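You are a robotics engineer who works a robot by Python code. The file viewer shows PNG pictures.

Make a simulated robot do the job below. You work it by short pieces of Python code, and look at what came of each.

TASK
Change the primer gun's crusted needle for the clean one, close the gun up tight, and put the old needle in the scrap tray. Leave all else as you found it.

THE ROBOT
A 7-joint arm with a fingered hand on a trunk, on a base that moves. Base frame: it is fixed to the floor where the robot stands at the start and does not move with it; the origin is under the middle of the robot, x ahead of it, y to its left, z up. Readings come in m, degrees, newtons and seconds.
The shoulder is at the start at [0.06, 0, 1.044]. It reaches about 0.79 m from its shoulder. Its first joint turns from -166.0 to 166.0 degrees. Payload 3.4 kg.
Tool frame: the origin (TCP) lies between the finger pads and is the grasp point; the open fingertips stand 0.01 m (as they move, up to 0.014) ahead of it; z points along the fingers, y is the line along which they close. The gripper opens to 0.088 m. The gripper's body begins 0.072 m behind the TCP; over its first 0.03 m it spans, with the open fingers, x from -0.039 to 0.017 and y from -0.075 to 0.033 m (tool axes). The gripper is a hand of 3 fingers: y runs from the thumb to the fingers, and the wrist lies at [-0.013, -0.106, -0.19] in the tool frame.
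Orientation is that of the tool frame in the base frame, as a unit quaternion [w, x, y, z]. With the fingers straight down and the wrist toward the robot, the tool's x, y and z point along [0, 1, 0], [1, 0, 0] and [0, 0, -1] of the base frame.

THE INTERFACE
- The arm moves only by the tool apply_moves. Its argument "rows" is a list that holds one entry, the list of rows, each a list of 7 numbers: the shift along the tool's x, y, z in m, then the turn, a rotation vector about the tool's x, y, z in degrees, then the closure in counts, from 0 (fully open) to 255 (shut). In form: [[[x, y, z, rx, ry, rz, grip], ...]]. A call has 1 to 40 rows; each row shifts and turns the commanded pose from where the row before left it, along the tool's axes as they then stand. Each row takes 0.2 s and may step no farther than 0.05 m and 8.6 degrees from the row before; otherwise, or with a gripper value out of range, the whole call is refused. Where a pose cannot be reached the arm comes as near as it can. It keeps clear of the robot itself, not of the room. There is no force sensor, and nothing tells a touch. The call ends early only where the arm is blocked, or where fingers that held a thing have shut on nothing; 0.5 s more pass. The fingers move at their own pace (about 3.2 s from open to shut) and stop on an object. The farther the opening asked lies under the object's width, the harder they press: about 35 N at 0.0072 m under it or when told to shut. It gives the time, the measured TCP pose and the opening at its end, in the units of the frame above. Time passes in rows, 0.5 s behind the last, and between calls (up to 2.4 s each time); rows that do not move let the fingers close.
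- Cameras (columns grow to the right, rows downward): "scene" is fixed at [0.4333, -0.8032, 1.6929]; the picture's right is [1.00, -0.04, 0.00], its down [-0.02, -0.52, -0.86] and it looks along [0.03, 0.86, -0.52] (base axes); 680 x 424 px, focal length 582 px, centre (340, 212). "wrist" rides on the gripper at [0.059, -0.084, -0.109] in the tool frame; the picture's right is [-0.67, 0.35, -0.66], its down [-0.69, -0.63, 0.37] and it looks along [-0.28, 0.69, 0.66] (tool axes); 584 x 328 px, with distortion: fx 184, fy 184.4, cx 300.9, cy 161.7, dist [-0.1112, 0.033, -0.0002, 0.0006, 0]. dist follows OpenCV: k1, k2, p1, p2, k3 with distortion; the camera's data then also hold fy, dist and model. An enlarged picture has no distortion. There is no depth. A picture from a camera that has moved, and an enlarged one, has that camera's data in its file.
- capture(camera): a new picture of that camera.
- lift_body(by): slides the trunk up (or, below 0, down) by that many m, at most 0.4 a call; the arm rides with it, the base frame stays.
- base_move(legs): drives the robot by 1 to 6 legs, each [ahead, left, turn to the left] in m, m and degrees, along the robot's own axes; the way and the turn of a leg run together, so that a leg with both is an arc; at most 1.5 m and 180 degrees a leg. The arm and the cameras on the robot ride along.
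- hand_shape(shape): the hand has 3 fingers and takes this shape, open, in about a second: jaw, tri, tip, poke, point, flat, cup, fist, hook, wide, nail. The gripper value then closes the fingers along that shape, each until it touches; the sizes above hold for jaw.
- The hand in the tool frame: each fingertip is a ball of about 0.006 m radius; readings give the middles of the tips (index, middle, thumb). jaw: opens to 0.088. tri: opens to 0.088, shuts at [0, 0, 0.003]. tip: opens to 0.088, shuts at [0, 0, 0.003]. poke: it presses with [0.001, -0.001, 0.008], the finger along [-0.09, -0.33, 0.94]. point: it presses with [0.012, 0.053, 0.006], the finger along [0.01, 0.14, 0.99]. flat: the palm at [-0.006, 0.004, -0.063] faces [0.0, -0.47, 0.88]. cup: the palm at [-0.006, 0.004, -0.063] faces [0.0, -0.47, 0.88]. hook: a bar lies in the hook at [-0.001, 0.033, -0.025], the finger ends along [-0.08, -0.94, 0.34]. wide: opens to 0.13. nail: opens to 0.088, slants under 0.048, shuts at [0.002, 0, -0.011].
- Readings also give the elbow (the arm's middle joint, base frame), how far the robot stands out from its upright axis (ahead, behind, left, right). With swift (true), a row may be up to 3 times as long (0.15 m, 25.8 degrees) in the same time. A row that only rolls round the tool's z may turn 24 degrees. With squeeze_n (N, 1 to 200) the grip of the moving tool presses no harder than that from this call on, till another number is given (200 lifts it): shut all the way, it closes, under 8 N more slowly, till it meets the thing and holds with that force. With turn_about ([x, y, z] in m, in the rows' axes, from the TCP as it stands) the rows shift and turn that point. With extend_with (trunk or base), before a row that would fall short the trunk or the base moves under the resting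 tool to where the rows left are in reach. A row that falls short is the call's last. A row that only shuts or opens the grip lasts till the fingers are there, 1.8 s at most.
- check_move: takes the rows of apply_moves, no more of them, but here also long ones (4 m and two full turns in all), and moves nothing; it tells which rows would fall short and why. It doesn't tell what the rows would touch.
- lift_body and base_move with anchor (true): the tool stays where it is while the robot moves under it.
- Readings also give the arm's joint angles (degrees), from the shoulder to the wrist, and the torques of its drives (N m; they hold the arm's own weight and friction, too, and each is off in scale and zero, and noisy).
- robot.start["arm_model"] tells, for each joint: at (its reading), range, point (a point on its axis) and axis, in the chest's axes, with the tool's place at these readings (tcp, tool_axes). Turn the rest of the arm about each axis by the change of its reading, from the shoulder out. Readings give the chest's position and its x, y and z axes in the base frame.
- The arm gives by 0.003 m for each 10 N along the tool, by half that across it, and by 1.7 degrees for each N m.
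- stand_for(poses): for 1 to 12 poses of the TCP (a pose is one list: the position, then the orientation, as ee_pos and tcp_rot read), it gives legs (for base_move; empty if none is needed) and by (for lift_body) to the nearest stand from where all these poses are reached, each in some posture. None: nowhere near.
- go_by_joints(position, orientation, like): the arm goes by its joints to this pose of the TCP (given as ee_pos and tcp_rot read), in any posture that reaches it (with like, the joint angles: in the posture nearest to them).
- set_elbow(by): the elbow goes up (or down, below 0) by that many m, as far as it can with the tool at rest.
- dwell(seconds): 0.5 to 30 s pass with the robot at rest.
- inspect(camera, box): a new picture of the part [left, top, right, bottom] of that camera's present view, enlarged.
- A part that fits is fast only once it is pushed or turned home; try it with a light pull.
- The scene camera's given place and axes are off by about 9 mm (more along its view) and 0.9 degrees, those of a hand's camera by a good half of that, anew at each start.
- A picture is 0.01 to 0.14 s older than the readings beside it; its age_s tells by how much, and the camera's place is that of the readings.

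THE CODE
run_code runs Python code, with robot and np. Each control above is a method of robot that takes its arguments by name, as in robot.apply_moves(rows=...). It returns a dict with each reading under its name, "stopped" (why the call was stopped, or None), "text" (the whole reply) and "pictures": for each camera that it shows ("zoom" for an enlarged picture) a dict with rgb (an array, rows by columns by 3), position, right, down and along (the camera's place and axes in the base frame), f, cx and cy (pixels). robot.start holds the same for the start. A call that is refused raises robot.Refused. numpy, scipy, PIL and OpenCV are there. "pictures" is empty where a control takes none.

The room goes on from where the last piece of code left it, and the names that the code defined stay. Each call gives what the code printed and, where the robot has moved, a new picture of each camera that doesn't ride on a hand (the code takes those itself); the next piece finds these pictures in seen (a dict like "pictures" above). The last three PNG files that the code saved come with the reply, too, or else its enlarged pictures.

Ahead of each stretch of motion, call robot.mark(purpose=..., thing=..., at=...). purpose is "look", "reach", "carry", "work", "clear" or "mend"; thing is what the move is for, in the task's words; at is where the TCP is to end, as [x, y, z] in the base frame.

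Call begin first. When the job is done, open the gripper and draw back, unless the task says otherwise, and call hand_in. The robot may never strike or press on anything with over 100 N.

Request:
begin()

```text
The code runs in /workdir/runs/start0.
t: 0.0
ee_pos: [0.3276, 0.2342, 1.3399]
tcp_rot: [0.001, 0.708, 0.707, -0.001]
opening: 0.0875
shape: jaw
fingertips: [[0.0046, 0.049, 0.0022], [-0.0084, 0.0504, 0.0028], [-0.0004, -0.0504, 0.0007]]
joint angles: [-62.1, 7.1, -11.0, 41.3, -27.8, 105.0, 37.7]
joint torques: [0.07, -5.57, -0.27, -4.23, -0.22, -0.39, 0.01]
elbow: [0.0966, 0.0556, 1.2991]
trunk travel left (down, up): [-0.517, 0.073]
robot x, y, heading: [0.0016, -0.0017, 0.0]
stands out: [0.392, 0.245, 0.312, 0.236]
chest position: [-0.0007, 0.0001, 1.0433]
chest axes: [[1.0, 0.0, 0.0006], [0.0, 1.0, -0.0009], [-0.0006, 0.0009, 1.0]]
at 0 s; pictures: scene
```

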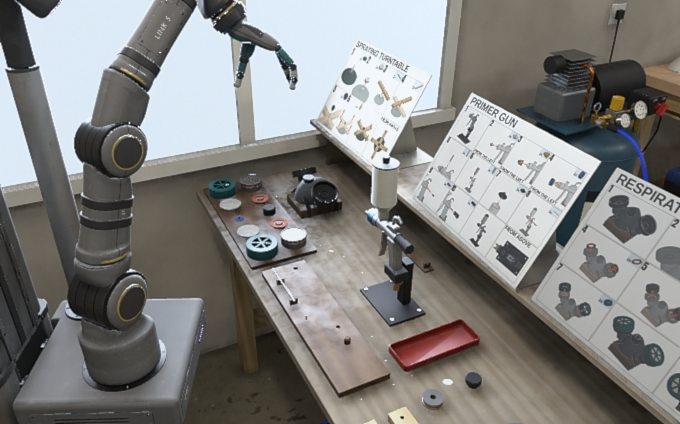

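```python
from PIL import Image
def sv(p,n): Image.fromarray(p['rgb']).save(n)
print(robot.start.keys()); print(robot.start['arm_model'])
for n,b in [('a',[410,85,610,295]),('b',[340,145,450,335]),('c',[250,250,500,424])]:
    r=robot.inspect(camera='scene',box=b); p=r['pictures']['zoom']; sv(p,n+'.png'); print(p['rgb'].shape,{k:v for k,v in p.items() if k!='rgb'})
```

```text
dict_keys(['stopped', 'text', 't', 'ee_pos', 'tcp_rot', 'opening', 'shape', 'fingertips', 'joint angles', 'joint torques', 'elbow', 'trunk travel left (down, up)', 'robot x, y, heading', 'stands out', 'chest position', 'chest axes', 'pictures', 'arm_model'])
{'at': [-62.13, 7.1, -10.98, 41.25, -27.78, 104.96, 37.74], 'range': [[-164.0, 164.0], [-84.0, 118.0], [-147.0, 147.0], [2.0, 147.0], [-164.0, 164.0], [-115.0, 115.0], [-172.0, 172.0]], 'point': [[0.0606, -0.0008, -0.1532], [0.0606, -0.0009, 0.0003], [0.0652, 0.0075, 0.0778], [0.0972, 0.0537, 0.2546], [0.1277, 0.095, 0.3463], [0.2238, 0.2198, 0.487], [0.2659, 0.2199, 0.4311]], 'axis': [[-0.0006, 0.0009, -1.0], [-0.884, 0.4674, 0.001], [0.0584, 0.1084, 0.9924], [-0.7796, 0.6259, -0.0225], [0.4551, 0.5908, 0.6662], [-0.4891, 0.7911, -0.3673], [0.6013, 0.0008, -0.799]], 'slides': [False, False, False, False, False, False, False], 'tcp': [0.3296, 0.2327, 0.2972], 'tool_axes': [[-0.0001, 1.0, 0.0009], [1.0, 0.0001, -0.0006], [-0.0006, 0.0009, -1.0]]}
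(424, 680, 3) {'position': array([ 0.4333, -0.8032,  1.6929]), 'right': array([ 0.9993, -0.0368,  0.    ]), 'down': array([-0.019 , -0.5156, -0.8566]), 'along': array([ 0.0315,  0.856 , -0.5159]), 'f': 1176.0, 'cx': -3.2, 'cy': 256.4, 'age_s': 0.028}
(424, 680, 3) {'position': array([ 0.4333, -0.8032,  1.6929]), 'right': array([ 0.9993, -0.0368,  0.    ]), 'down': array([-0.019 , -0.5156, -0.8566]), 'along': array([ 0.0315,  0.856 , -0.5159]), 'f': 1299.8, 'cx': 217.3, 'cy': 149.5, 'age_s': 0.028}
(424, 680, 3) {'position': array([ 0.4333, -0.8032,  1.6929]), 'right': array([ 0.9993, -0.0368,  0.    ]), 'down': array([-0.019 , -0.5156, -0.8566]), 'along': array([ 0.0315,  0.856 , -0.5159]), 'f': 1419.3, 'cx': 254.7, 'cy': -92.6, 'age_s': 0.028}
at 0 s; pictures: a.png, b.png, c.png
```

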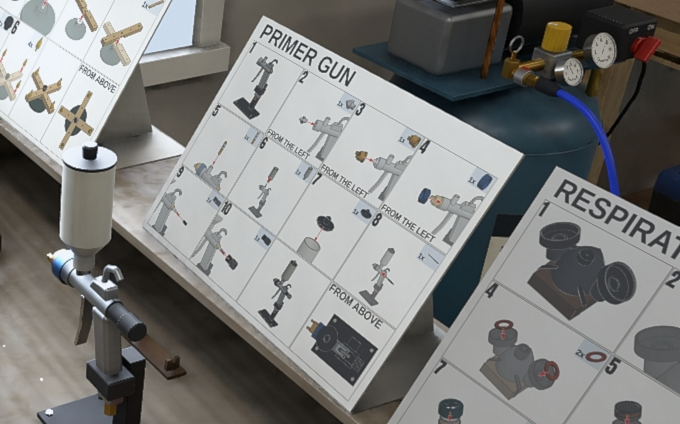

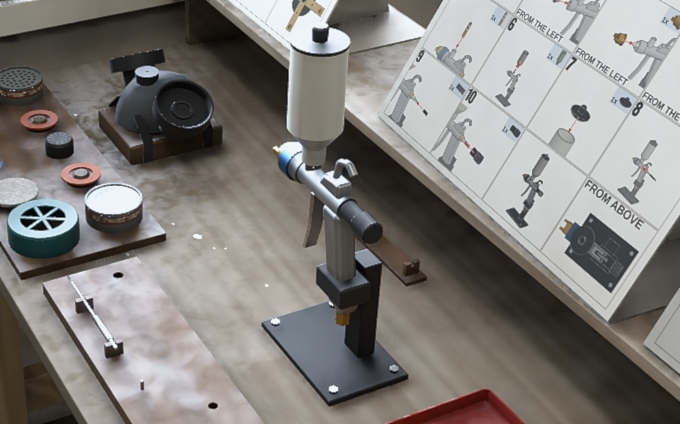

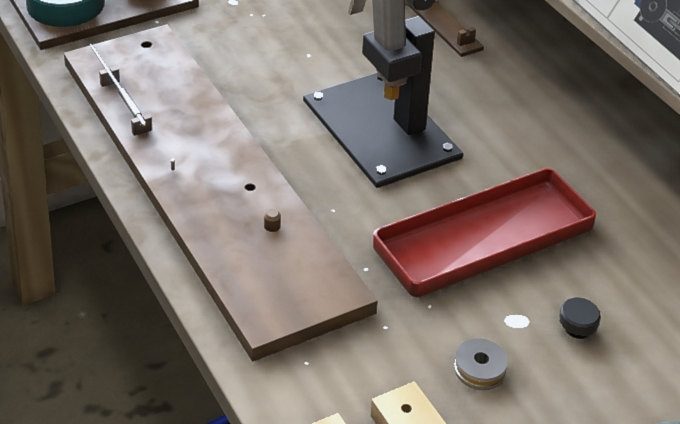

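```python
def zoom(b,n,cam='scene',s=1.5):
    r=robot.inspect(camera=cam,box=b); p=r['pictures']['zoom']
    im=Image.fromarray(p['rgb']); im.resize((int(im.width*s),int(im.height*s)),Image.BICUBIC).save(n); return p
za=zoom([410,170,480,230],'a.png',s=2)
zb=zoom([500,190,570,250],'b.png',s=2)
zc=zoom([350,195,440,265],'c.png',s=2)
```

```text
at 0 s; pictures: a.png, b.png, c.png
```

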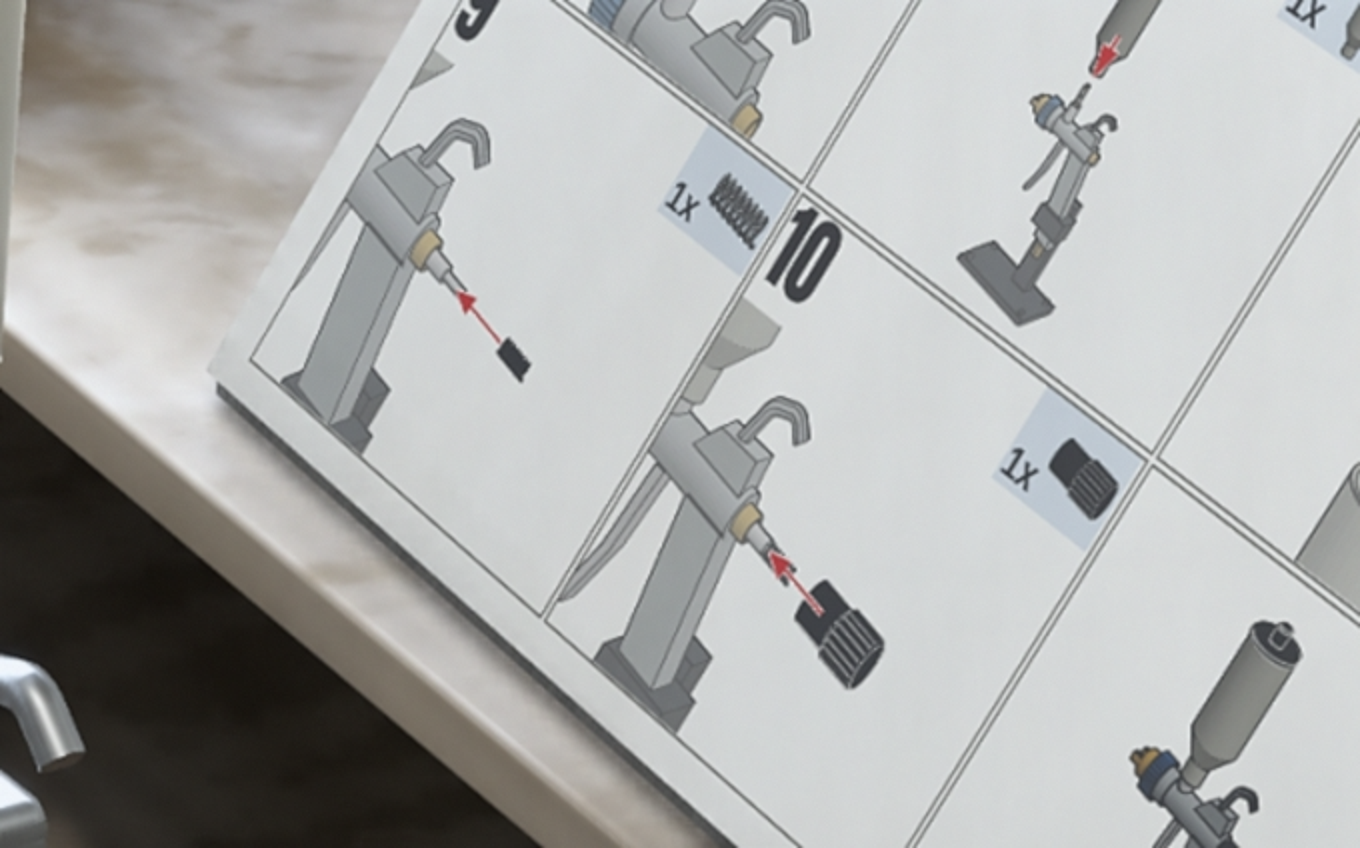

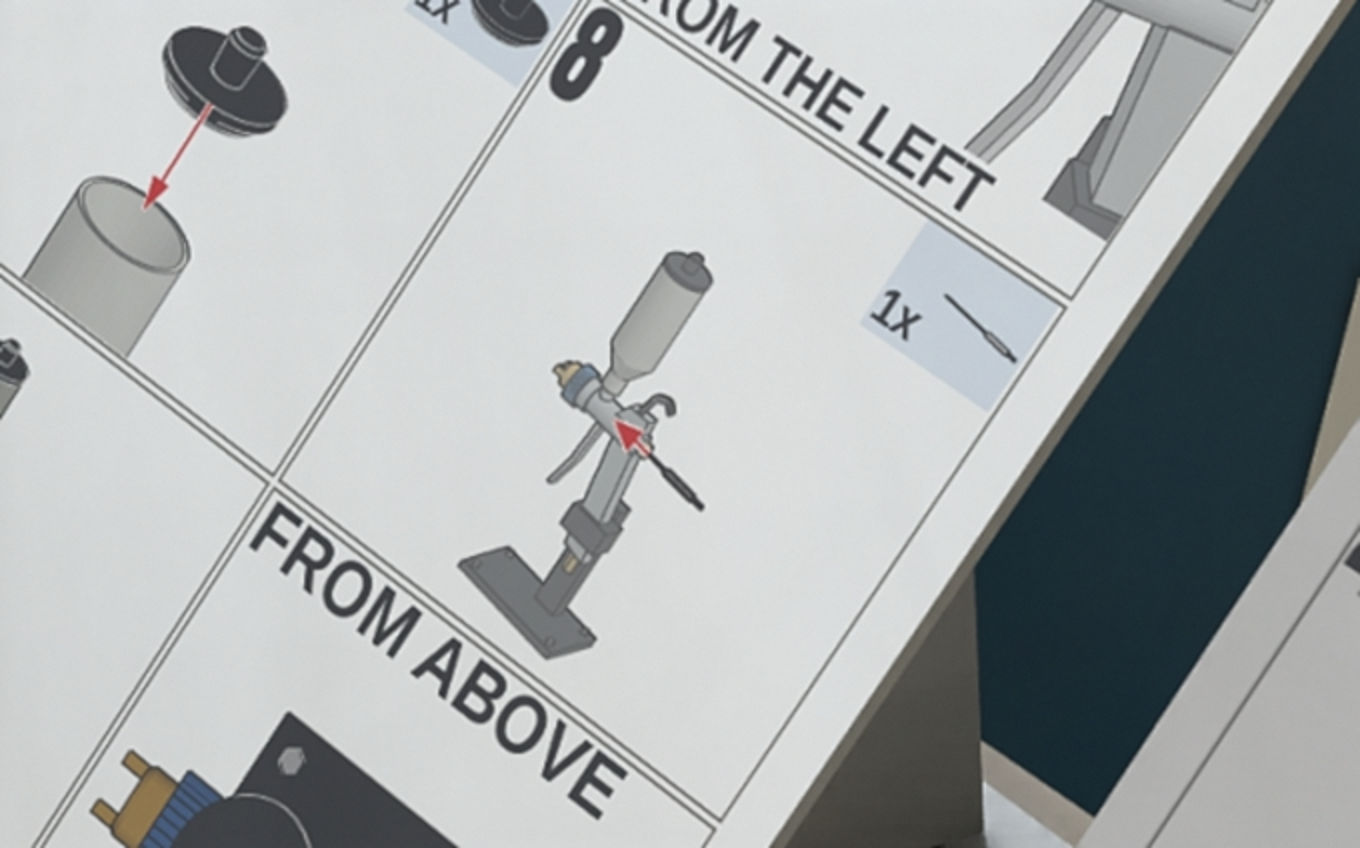

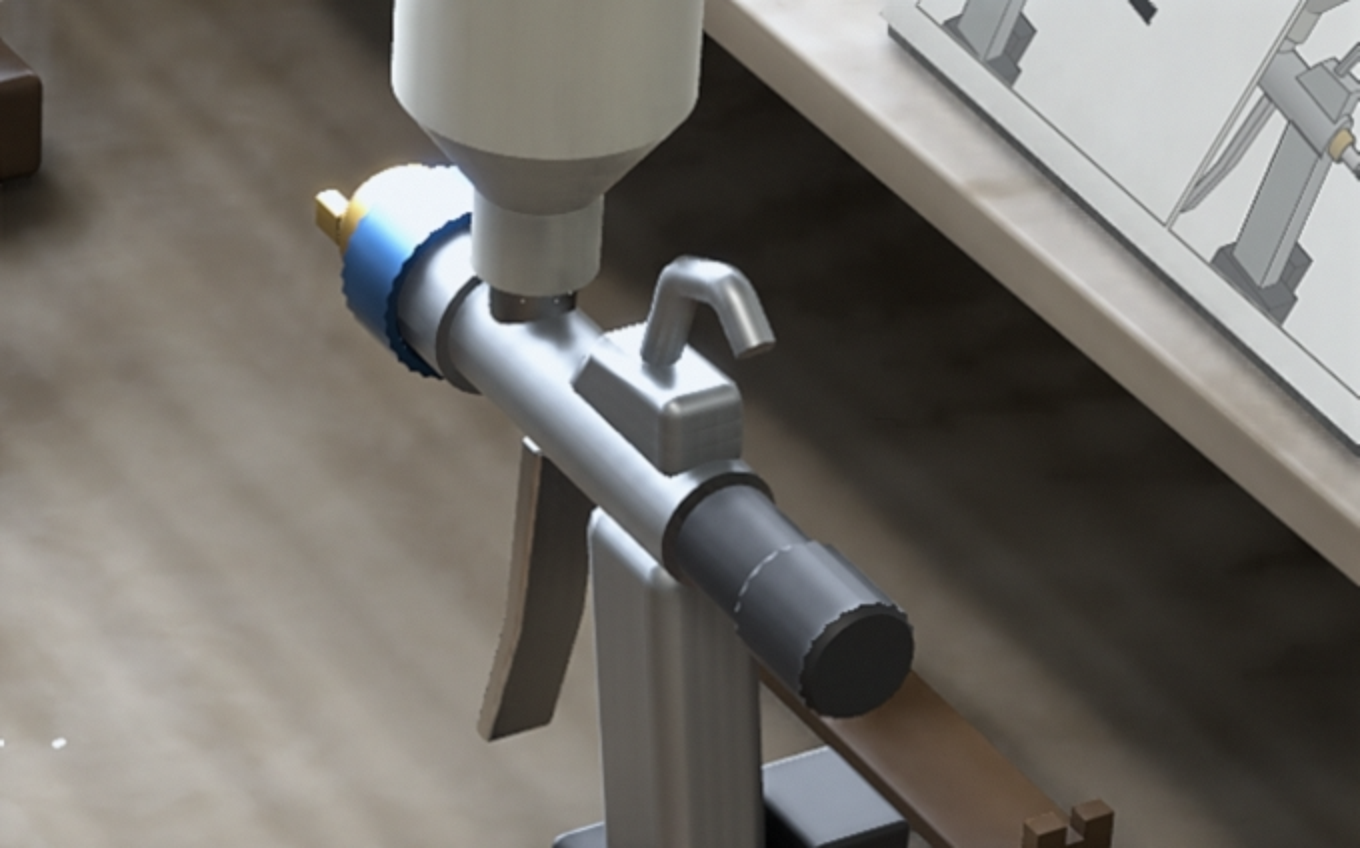

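```python
zd=zoom([255,255,335,320],'a.png',s=2)
ze=zoom([295,305,375,360],'b.png',s=2)
r=robot.capture(camera='wrist'); w0=r['pictures']['wrist']; Image.fromarray(w0['rgb']).resize((1168,656),Image.BICUBIC).save('c.png'); print({k:v for k,v in w0.items() if k!='rgb'})
```

```text
{'position': array([0.2436, 0.2962, 1.4504]), 'right': array([ 0.3477, -0.6692,  0.6568]), 'down': array([-0.6289, -0.686 , -0.366 ]), 'along': array([ 0.6954, -0.2858, -0.6593]), 'f': 184.0, 'cx': 300.9, 'cy': 161.7, 'fy': 184.4, 'dist': array([-0.1112,  0.033 , -0.0002,  0.0006,  0.    ]), 'model': 'radial', 'age_s': 0.019}
at 0 s; pictures: a.png, b.png, c.png
```

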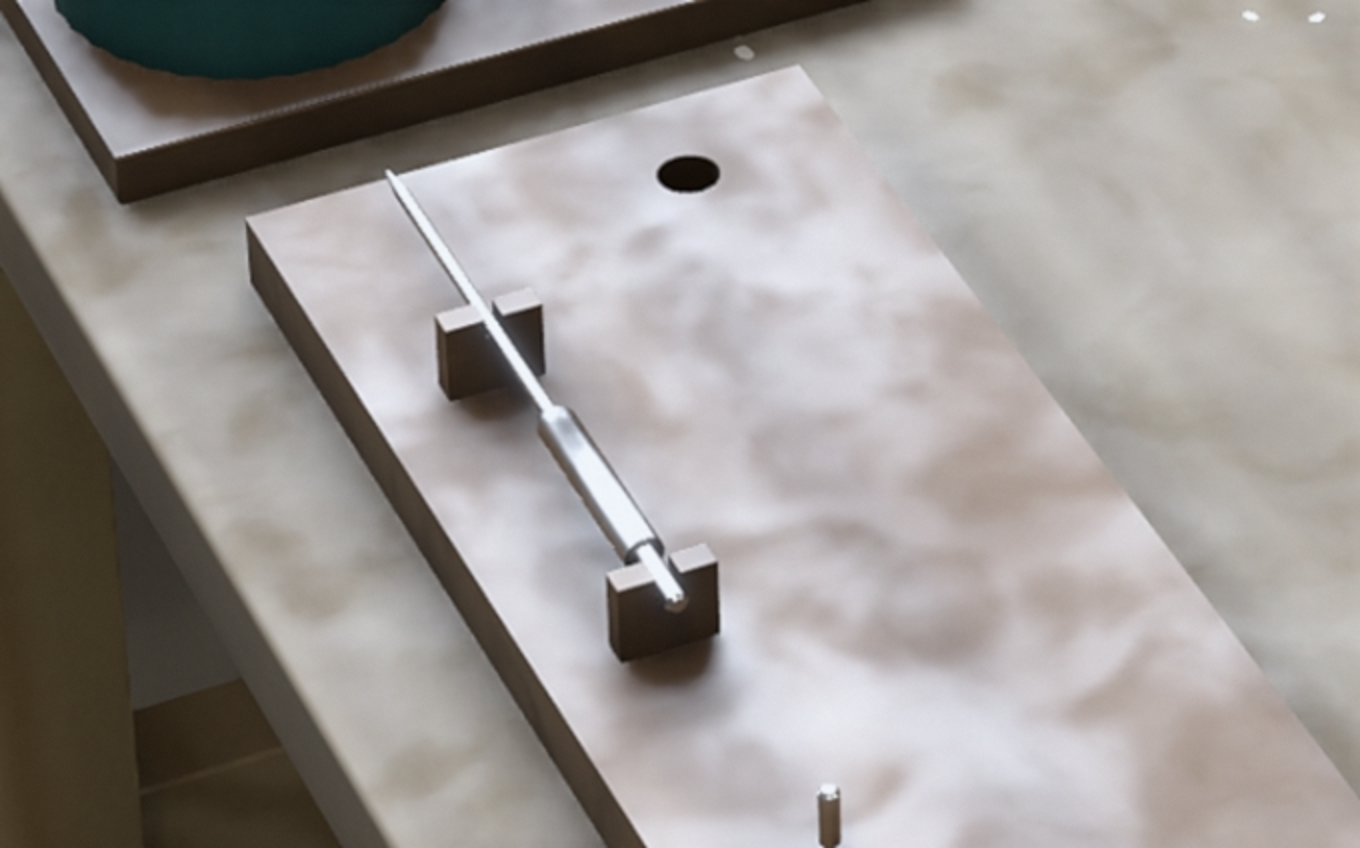

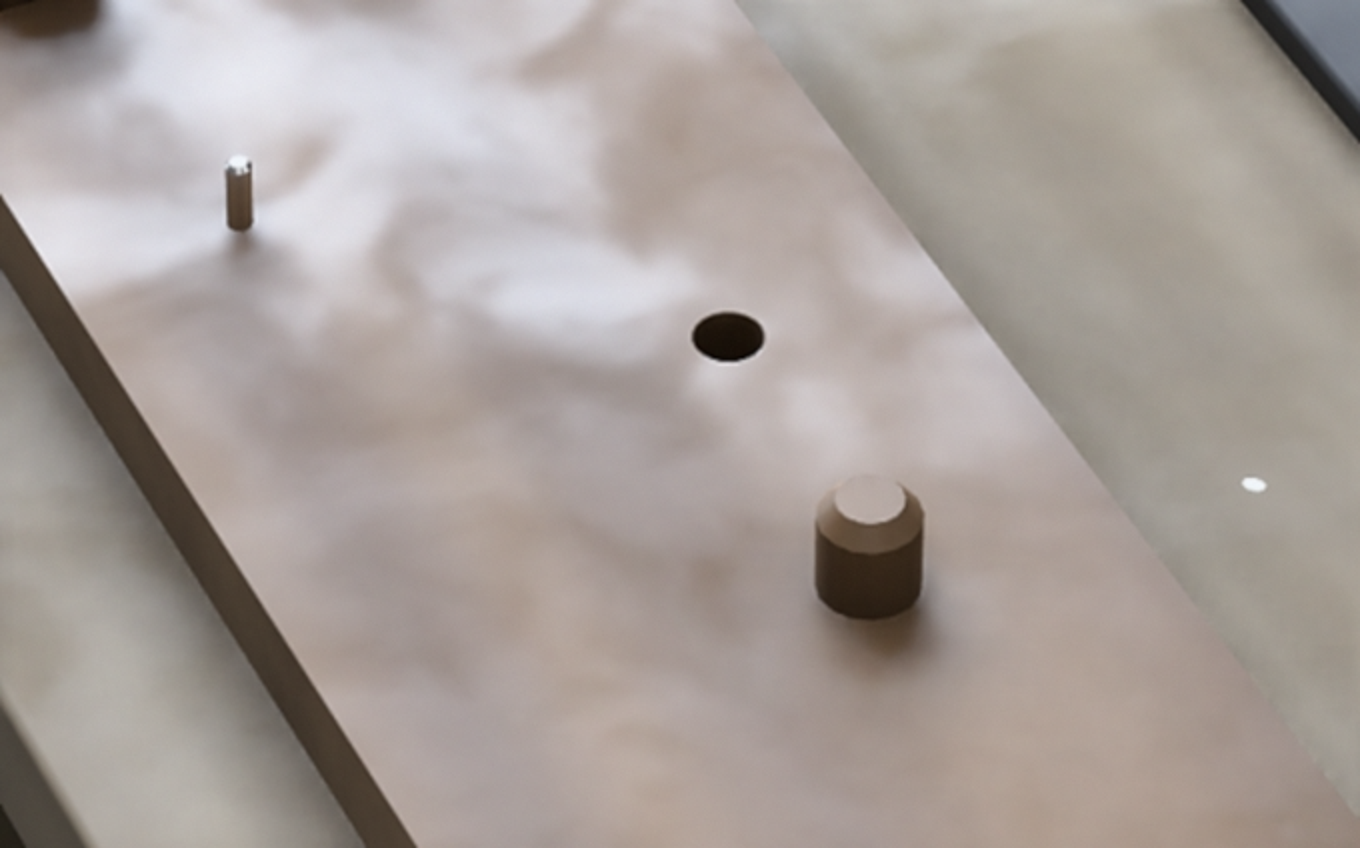

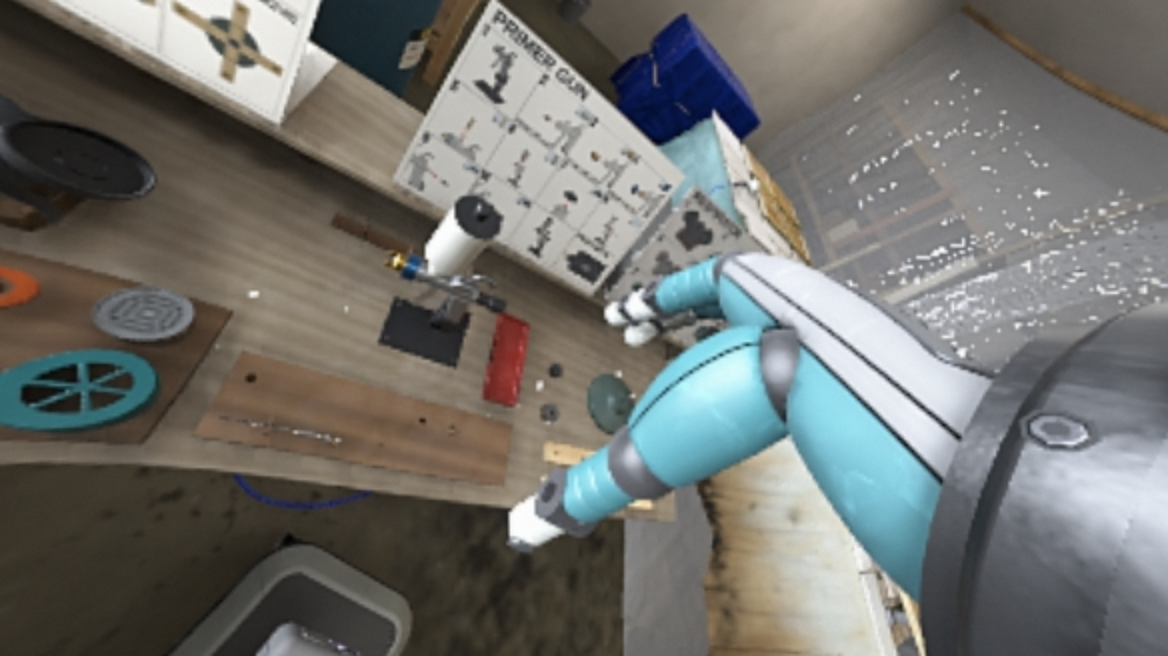

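```python
wa=zoom([175,95,275,190],'a.png','wrist',s=2)
wb=zoom([90,170,190,235],'b.png','wrist',s=2)
wc=zoom([185,150,295,250],'c.png','wrist',s=2)
for p in (wa,wb,wc): print(p['rgb'].shape,{k:v for k,v in p.items() if k!='rgb'})
```

```text
(327, 584, 3) {'position': array([0.2436, 0.2962, 1.4504]), 'right': array([ 0.3477, -0.6692,  0.6568]), 'down': array([-0.6289, -0.686 , -0.366 ]), 'along': array([ 0.6954, -0.2858, -0.6593]), 'f': 598.5, 'cx': 552.4, 'cy': 230.4, 'age_s': 0.019}
(327, 584, 3) {'position': array([0.2436, 0.2962, 1.4504]), 'right': array([ 0.3477, -0.6692,  0.6568]), 'down': array([-0.6289, -0.686 , -0.366 ]), 'along': array([ 0.6954, -0.2858, -0.6593]), 'f': 832.0, 'cx': 1080.4, 'cy': -38.8, 'age_s': 0.019}
(327, 584, 3) {'position': array([0.2436, 0.2962, 1.4504]), 'right': array([ 0.3477, -0.6692,  0.6568]), 'down': array([-0.6289, -0.686 , -0.366 ]), 'along': array([ 0.6954, -0.2858, -0.6593]), 'f': 566.7, 'cx': 491.6, 'cy': 37.3, 'age_s': 0.019}
at 0 s; pictures: a.png, b.png, c.png
```

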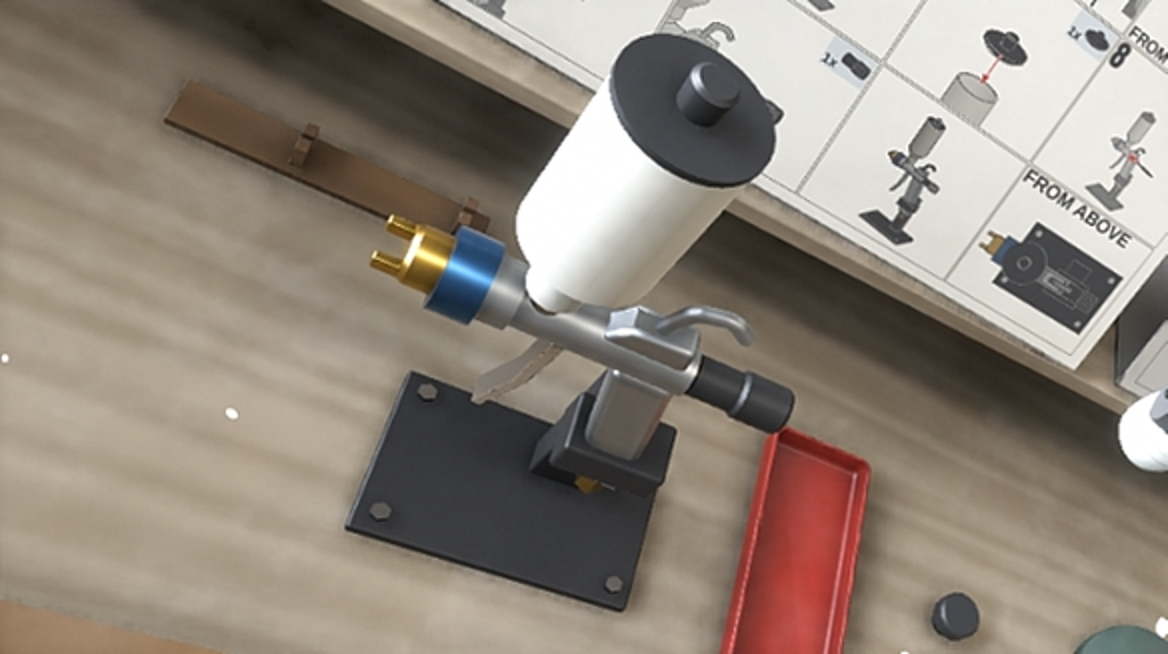

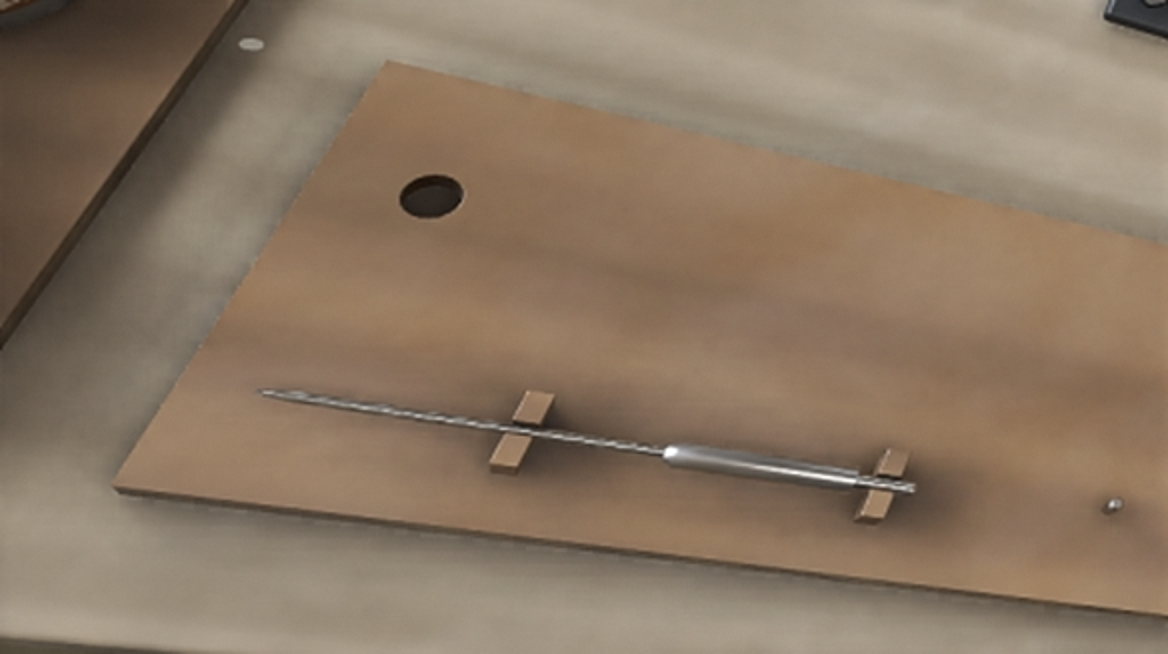

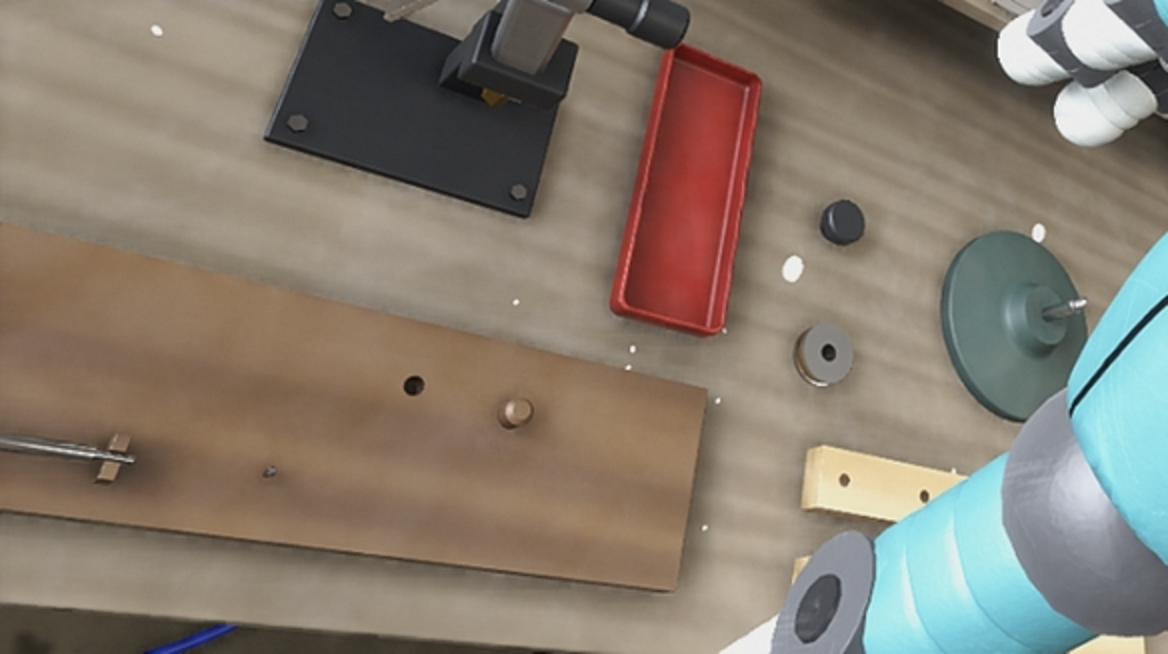

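```python
from scipy.spatial.transform import Rotation as Rot
zf=zoom([350,265,440,335],'a.png',s=2)
zg=zoom([325,310,490,410],'b.png',s=2)
zh=zoom([360,150,420,200],'c.png',s=2)
def ray(p,uv,s=2):
    u=(uv[0]+0.5)/s-0.5; v=(uv[1]+0.5)/s-0.5
    d=p['along']+p['right']*(u-p['cx'])/p['f']+p['down']*(v-p['cy'])/p['f']
    return p['position'],d/np.linalg.norm(d)
def tri(rays):
    A=np.zeros((3,3));b=np.zeros(3)
    for o,d in rays:
        M=np.eye(3)-np.outer(d,d);A+=M;b+=M@o
    x=np.linalg.solve(A,b)
    return x,[np.linalg.norm(np.cross(x-o,d)) for o,d in rays]
np.set_printoptions(precision=4,suppress=True)
F={'hole1':[(zd,(688,174)),(wb,(431,196))],
'ntip':[(zd,(388,171)),(wb,(258,391))],
'nend':[(zd,(677,603)),(wb,(914,488))],
'bc1':[(zd,(247,220)),(wb,(113,486))],
'bc2':[(zd,(799,66)),(wb,(387,60))],
'pin':[(ze,(238,162)),(wb,(1116,503))],
'hole2':[(ze,(728,336)),(wc,(413,385))],
'peg':[(ze,(870,498)),(wc,(518,411))],
'horn':[(zc,(322,200)),(wa,(374,259))],
'knob':[(zc,(858,662)),(wa,(787,412))],
}
for k,v in F.items(): print(k,*tri([ray(*a) for a in v]))
print(r.keys()); print(r['text'])
```

```text
hole1 [0.3586 0.4411 0.7709] [np.float64(0.003237362225044181), np.float64(0.0032373622250443414)]
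ntip [0.2999 0.4225 0.7873] [np.float64(0.0034167744986204882), np.float64(0.003416774498620534)]
nend [0.3617 0.2879 0.7867] [np.float64(0.003041214319536131), np.float64(0.0030412143195362026)]
bc1 [0.2704 0.4271 0.7727] [np.float64(0.003574980512047968), np.float64(0.0035749805120479056)]
bc2 [0.3804 0.4789 0.7698] [np.float64(0.0032355439501683537), np.float64(0.0032355439501683754)]
pin [0.39   0.2387 0.7838] [np.float64(0.00310319519607067), np.float64(0.003103195196070688)]
hole2 [0.4636 0.2117 0.7707] [np.float64(0.002768891238381333), np.float64(0.002768891238381258)]
peg [0.4817 0.1596 0.7859] [np.float64(0.003510573528844889), np.float64(0.0035105735288450623)]
horn [0.5381 0.4154 0.9566] [np.float64(0.0028445400703583515), np.float64(0.002844540070358474)]
knob [0.6245 0.2486 0.9573] [np.float64(0.0018215794830655483), np.float64(0.0018215794830655522)]
dict_keys(['stopped', 'text', 'taken', 'pictures'])
taken
at 0 s; pictures: a.png, b.png, c.png
```

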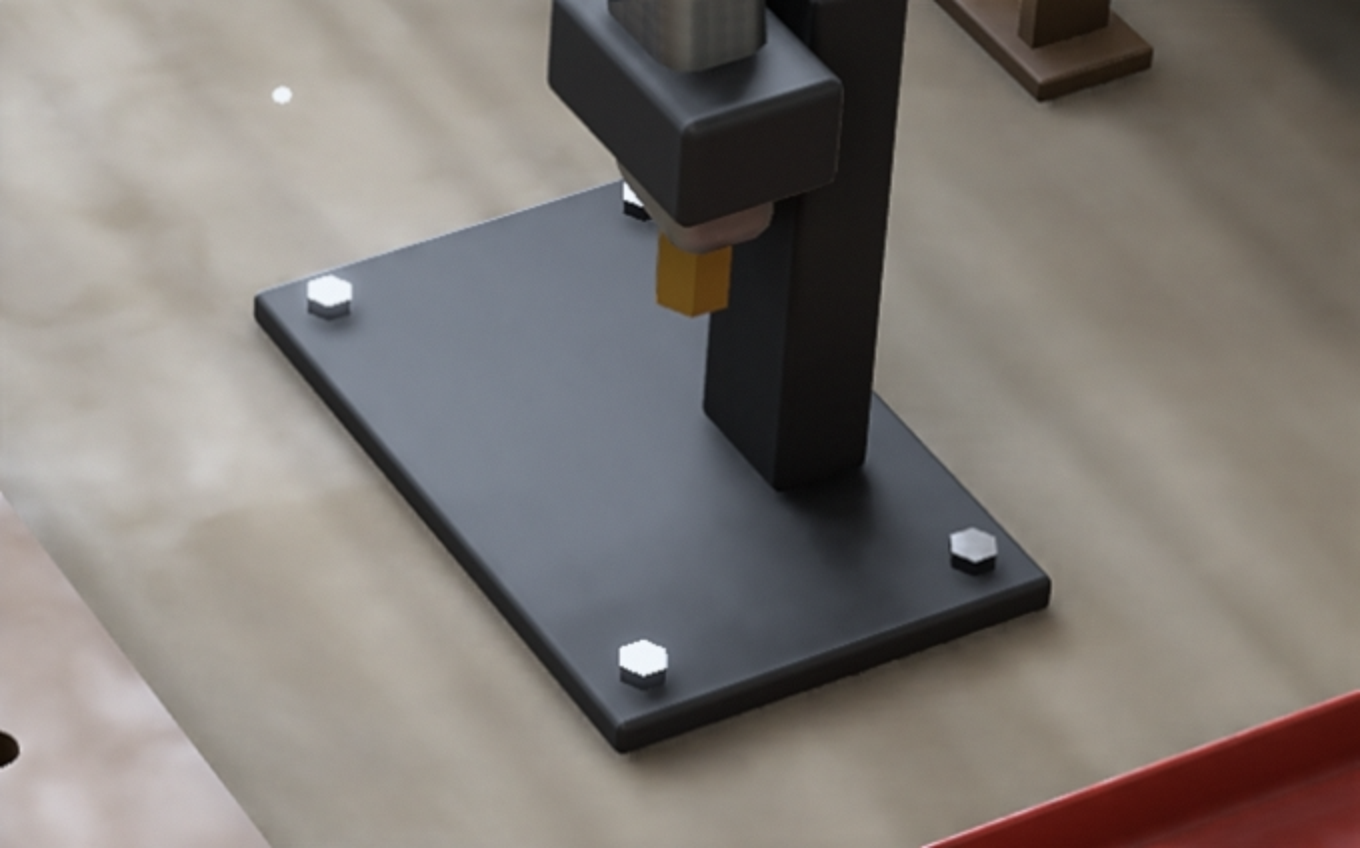

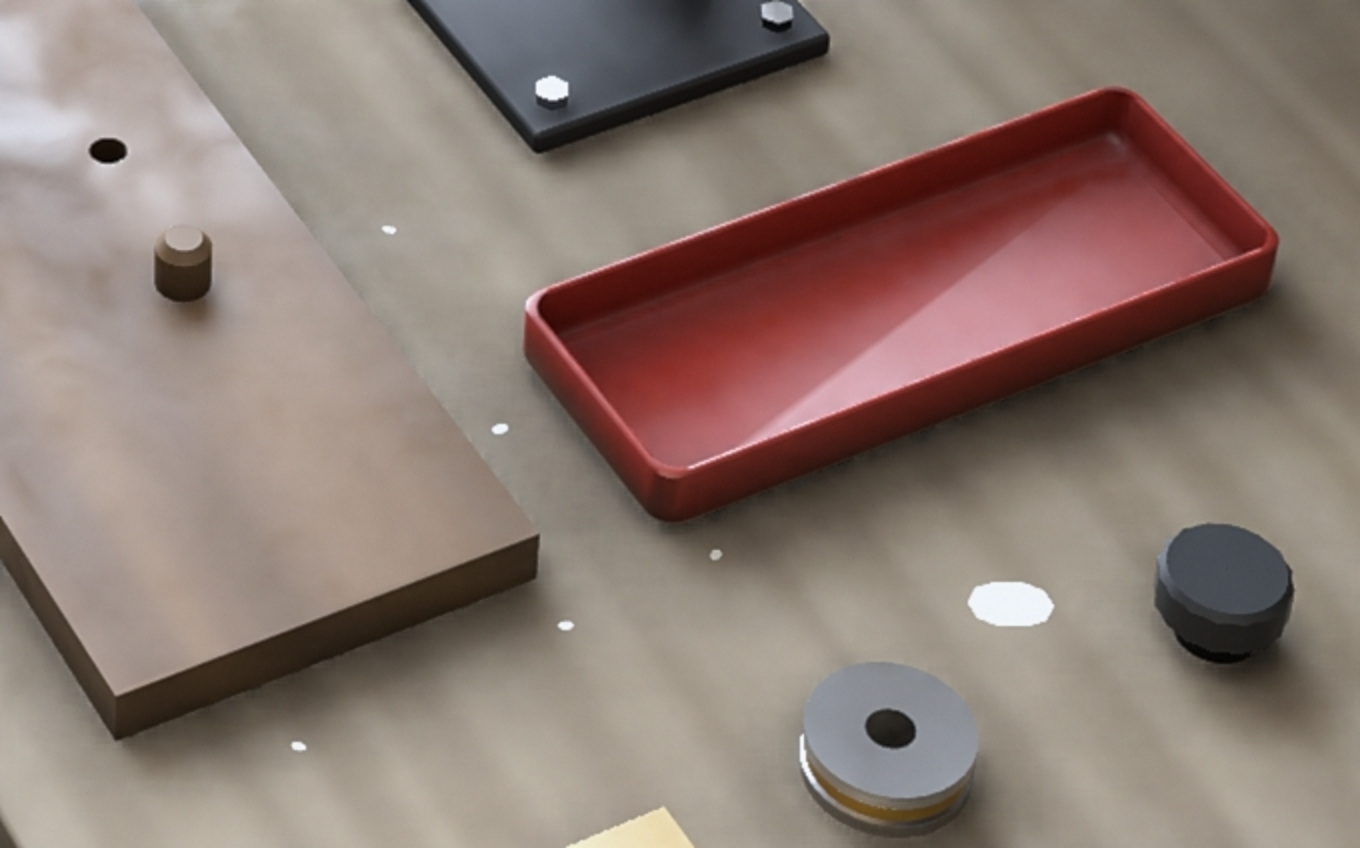

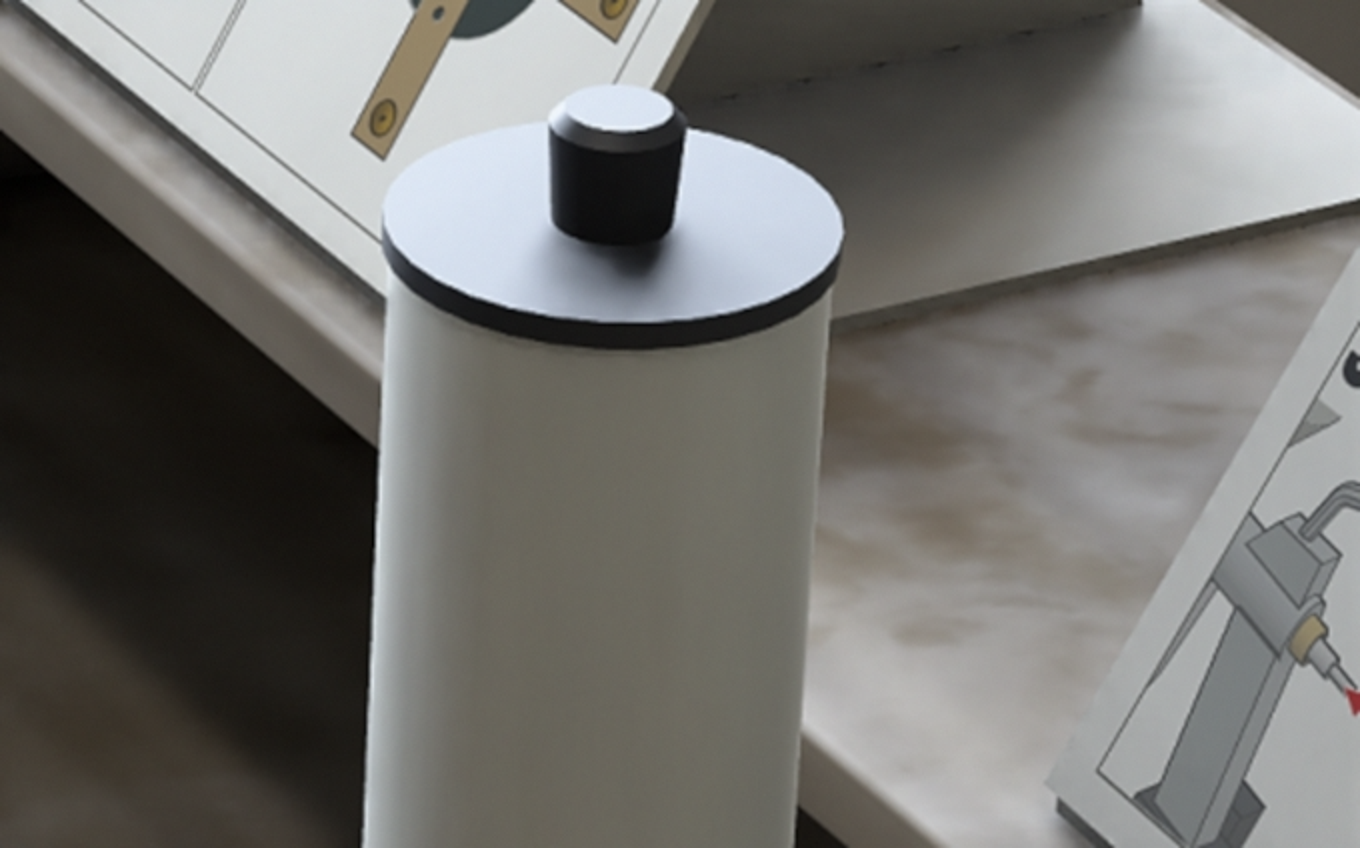

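```python
F.update({'boltA':[(zf,(329,291)),(wa,(380,511))],'boltB':[(zf,(643,658)),(wa,(614,583))],
'lid':[(zh,(618,107)),(wa,(715,84))],
'bc3':[(zg,(539,535)),(wc,(707,389))],'bc4':[(zg,(115,696)),(wc,(676,589))],
'd1':[(zg,(389,230)),(wc,(516,302))],'d2':[(zg,(500,429)),(wc,(632,349))],'d3':[(zg,(566,625)),(wc,(718,400))],
'd4':[(zg,(298,746)),(wc,(705,527))],'d5':[(zg,(1011,604)),(wc,(793,268))],'d6':[(zf,(282,95)),(wa,(231,413))],'d7':[(zd,(743,52)),(wb,(251,44))],
'brg':[(zg,(890,728)),(wc,(829,352))]})
P={}
for k,v in F.items(): P[k],e=tri([ray(*a) for a in v]); print(k,P[k],round(e[0],4))
def onz(p,uv,z,s=2):
    o,d=ray(p,uv,s); return o+d*(z-o[2])/d[2]
S=robot.start['pictures']['scene']
for a_,b_ in [('bc4','bc1'),('bc3','bc2'),('boltB','boltA'),('nend','ntip')]:
    d=P[b_]-P[a_]; print(a_,b_,np.degrees(np.arctan2(-d[0],d[1])),np.linalg.norm(d))
th=np.radians(25); U=np.array([np.cos(th),np.sin(th),0]); V=np.array([-np.sin(th),np.cos(th),0]); Z=np.array([0,0,1.])
T=lambda p: np.array([p@U,p@V,p[2]])
for n,uv,z in [('edge1',(197,192),.757),('edge2',(330,423),.757),('plat1',(203,299),.80),('plat2',(178,403),.80),('plat3',(15,412),.8)]:
    q=onz(S,uv,z,1); print(n,q,T(q))
for uv in [(530,295),(668,478),(1280,238),(1118,85)]: print('tray',T(onz(zg,uv,.777)))
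for k in P: print(k,T(P[k]))
zoom([0,200,340,424],'a.png',s=2); zoom([60,230,260,328],'b.png','wrist',s=2); zoom([190,0,330,100],'c.png',s=2)
```

```text
hole1 [0.3586 0.4411 0.7709] 0.0032
ntip [0.2999 0.4225 0.7873] 0.0034
nend [0.3617 0.2879 0.7867] 0.003
bc1 [0.2704 0.4271 0.7727] 0.0036
bc2 [0.3804 0.4789 0.7698] 0.0032
pin [0.39   0.2387 0.7838] 0.0031
hole2 [0.4636 0.2117 0.7707] 0.0028
peg [0.4817 0.1596 0.7859] 0.0035
horn [0.5381 0.4154 0.9566] 0.0028
knob [0.6245 0.2486 0.9573] 0.0018
boltA [0.5395 0.3552 0.7645] 0.0025
boltB [0.5926 0.2392 0.7649] 0.002
lid [0.5768 0.3601 1.1309] 0.0031
bc3 [0.5689 0.0656 0.7696] 0.0026
bc4 [0.4593 0.0157 0.7718] 0.002
d1 [0.5419 0.1947 0.754 ] 0.0025
d2 [0.565 0.118 0.754] 0.0025
d3 [0.5748 0.0496 0.7543] 0.0023
d4 [0.5041 0.0127 0.7554] 0.0023
d5 [0.6898 0.0534 0.7532] 0.002
d6 [0.5361 0.4403 0.7516] 0.0022
d7 [0.3678 0.5062 0.7542] 0.0031
brg [0.6483 0.0016 0.768 ] 0.0021
bc4 bc1 24.664032308237083 0.4526862932644335
bc3 bc2 24.50781584413006 0.45425467085274707
boltB boltA 24.593724613935635 0.12754682638305417
nend ntip 24.65834691279961 0.14814122181885517
edge1 [0.0232 0.895  0.757 ] [0.3993 0.8013 0.757 ]
edge2 [ 0.4418 -0.0444  0.757 ] [ 0.3816 -0.2269  0.757 ]
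plat1 [0.1471 0.2891 0.8   ] [0.2555 0.1999 0.8   ]
plat2 [ 0.1502 -0.0219  0.8   ] [ 0.1268 -0.0833  0.8   ]
plat3 [-0.1538 -0.0321  0.8   ] [-0.1529  0.0359  0.8   ]
tray [ 0.5846 -0.1122  0.777 ]
tray [ 0.5818 -0.185   0.777 ]
tray [ 0.7779 -0.1866  0.777 ]
tray [ 0.7766 -0.1163  0.777 ]
hole1 [0.5114 0.2483 0.7709]
ntip [0.4503 0.2562 0.7873]
nend [0.4495 0.108  0.7867]
bc1 [0.4255 0.2728 0.7727]
bc2 [0.5472 0.2732 0.7698]
pin [0.4543 0.0515 0.7838]
hole2 [ 0.5097 -0.0041  0.7707]
peg [ 0.504  -0.0589  0.7859]
horn [0.6633 0.1491 0.9566]
knob [ 0.671  -0.0386  0.9573]
boltA [0.6391 0.0939 0.7645]
boltB [ 0.6382 -0.0336  0.7649]
lid [0.6749 0.0826 1.1309]
bc3 [ 0.5433 -0.181   0.7696]
bc4 [ 0.4229 -0.1799  0.7718]
d1 [ 0.5734 -0.0526  0.754 ]
d2 [ 0.562  -0.1318  0.754 ]
d3 [ 0.542  -0.198   0.7543]
d4 [ 0.4623 -0.2016  0.7554]
d5 [ 0.6478 -0.2431  0.7532]
d6 [0.6719 0.1725 0.7516]
d7 [0.5472 0.3033 0.7542]
brg [ 0.5883 -0.2725  0.768 ]
at 0 s; pictures: a.png, b.png, c.png
```

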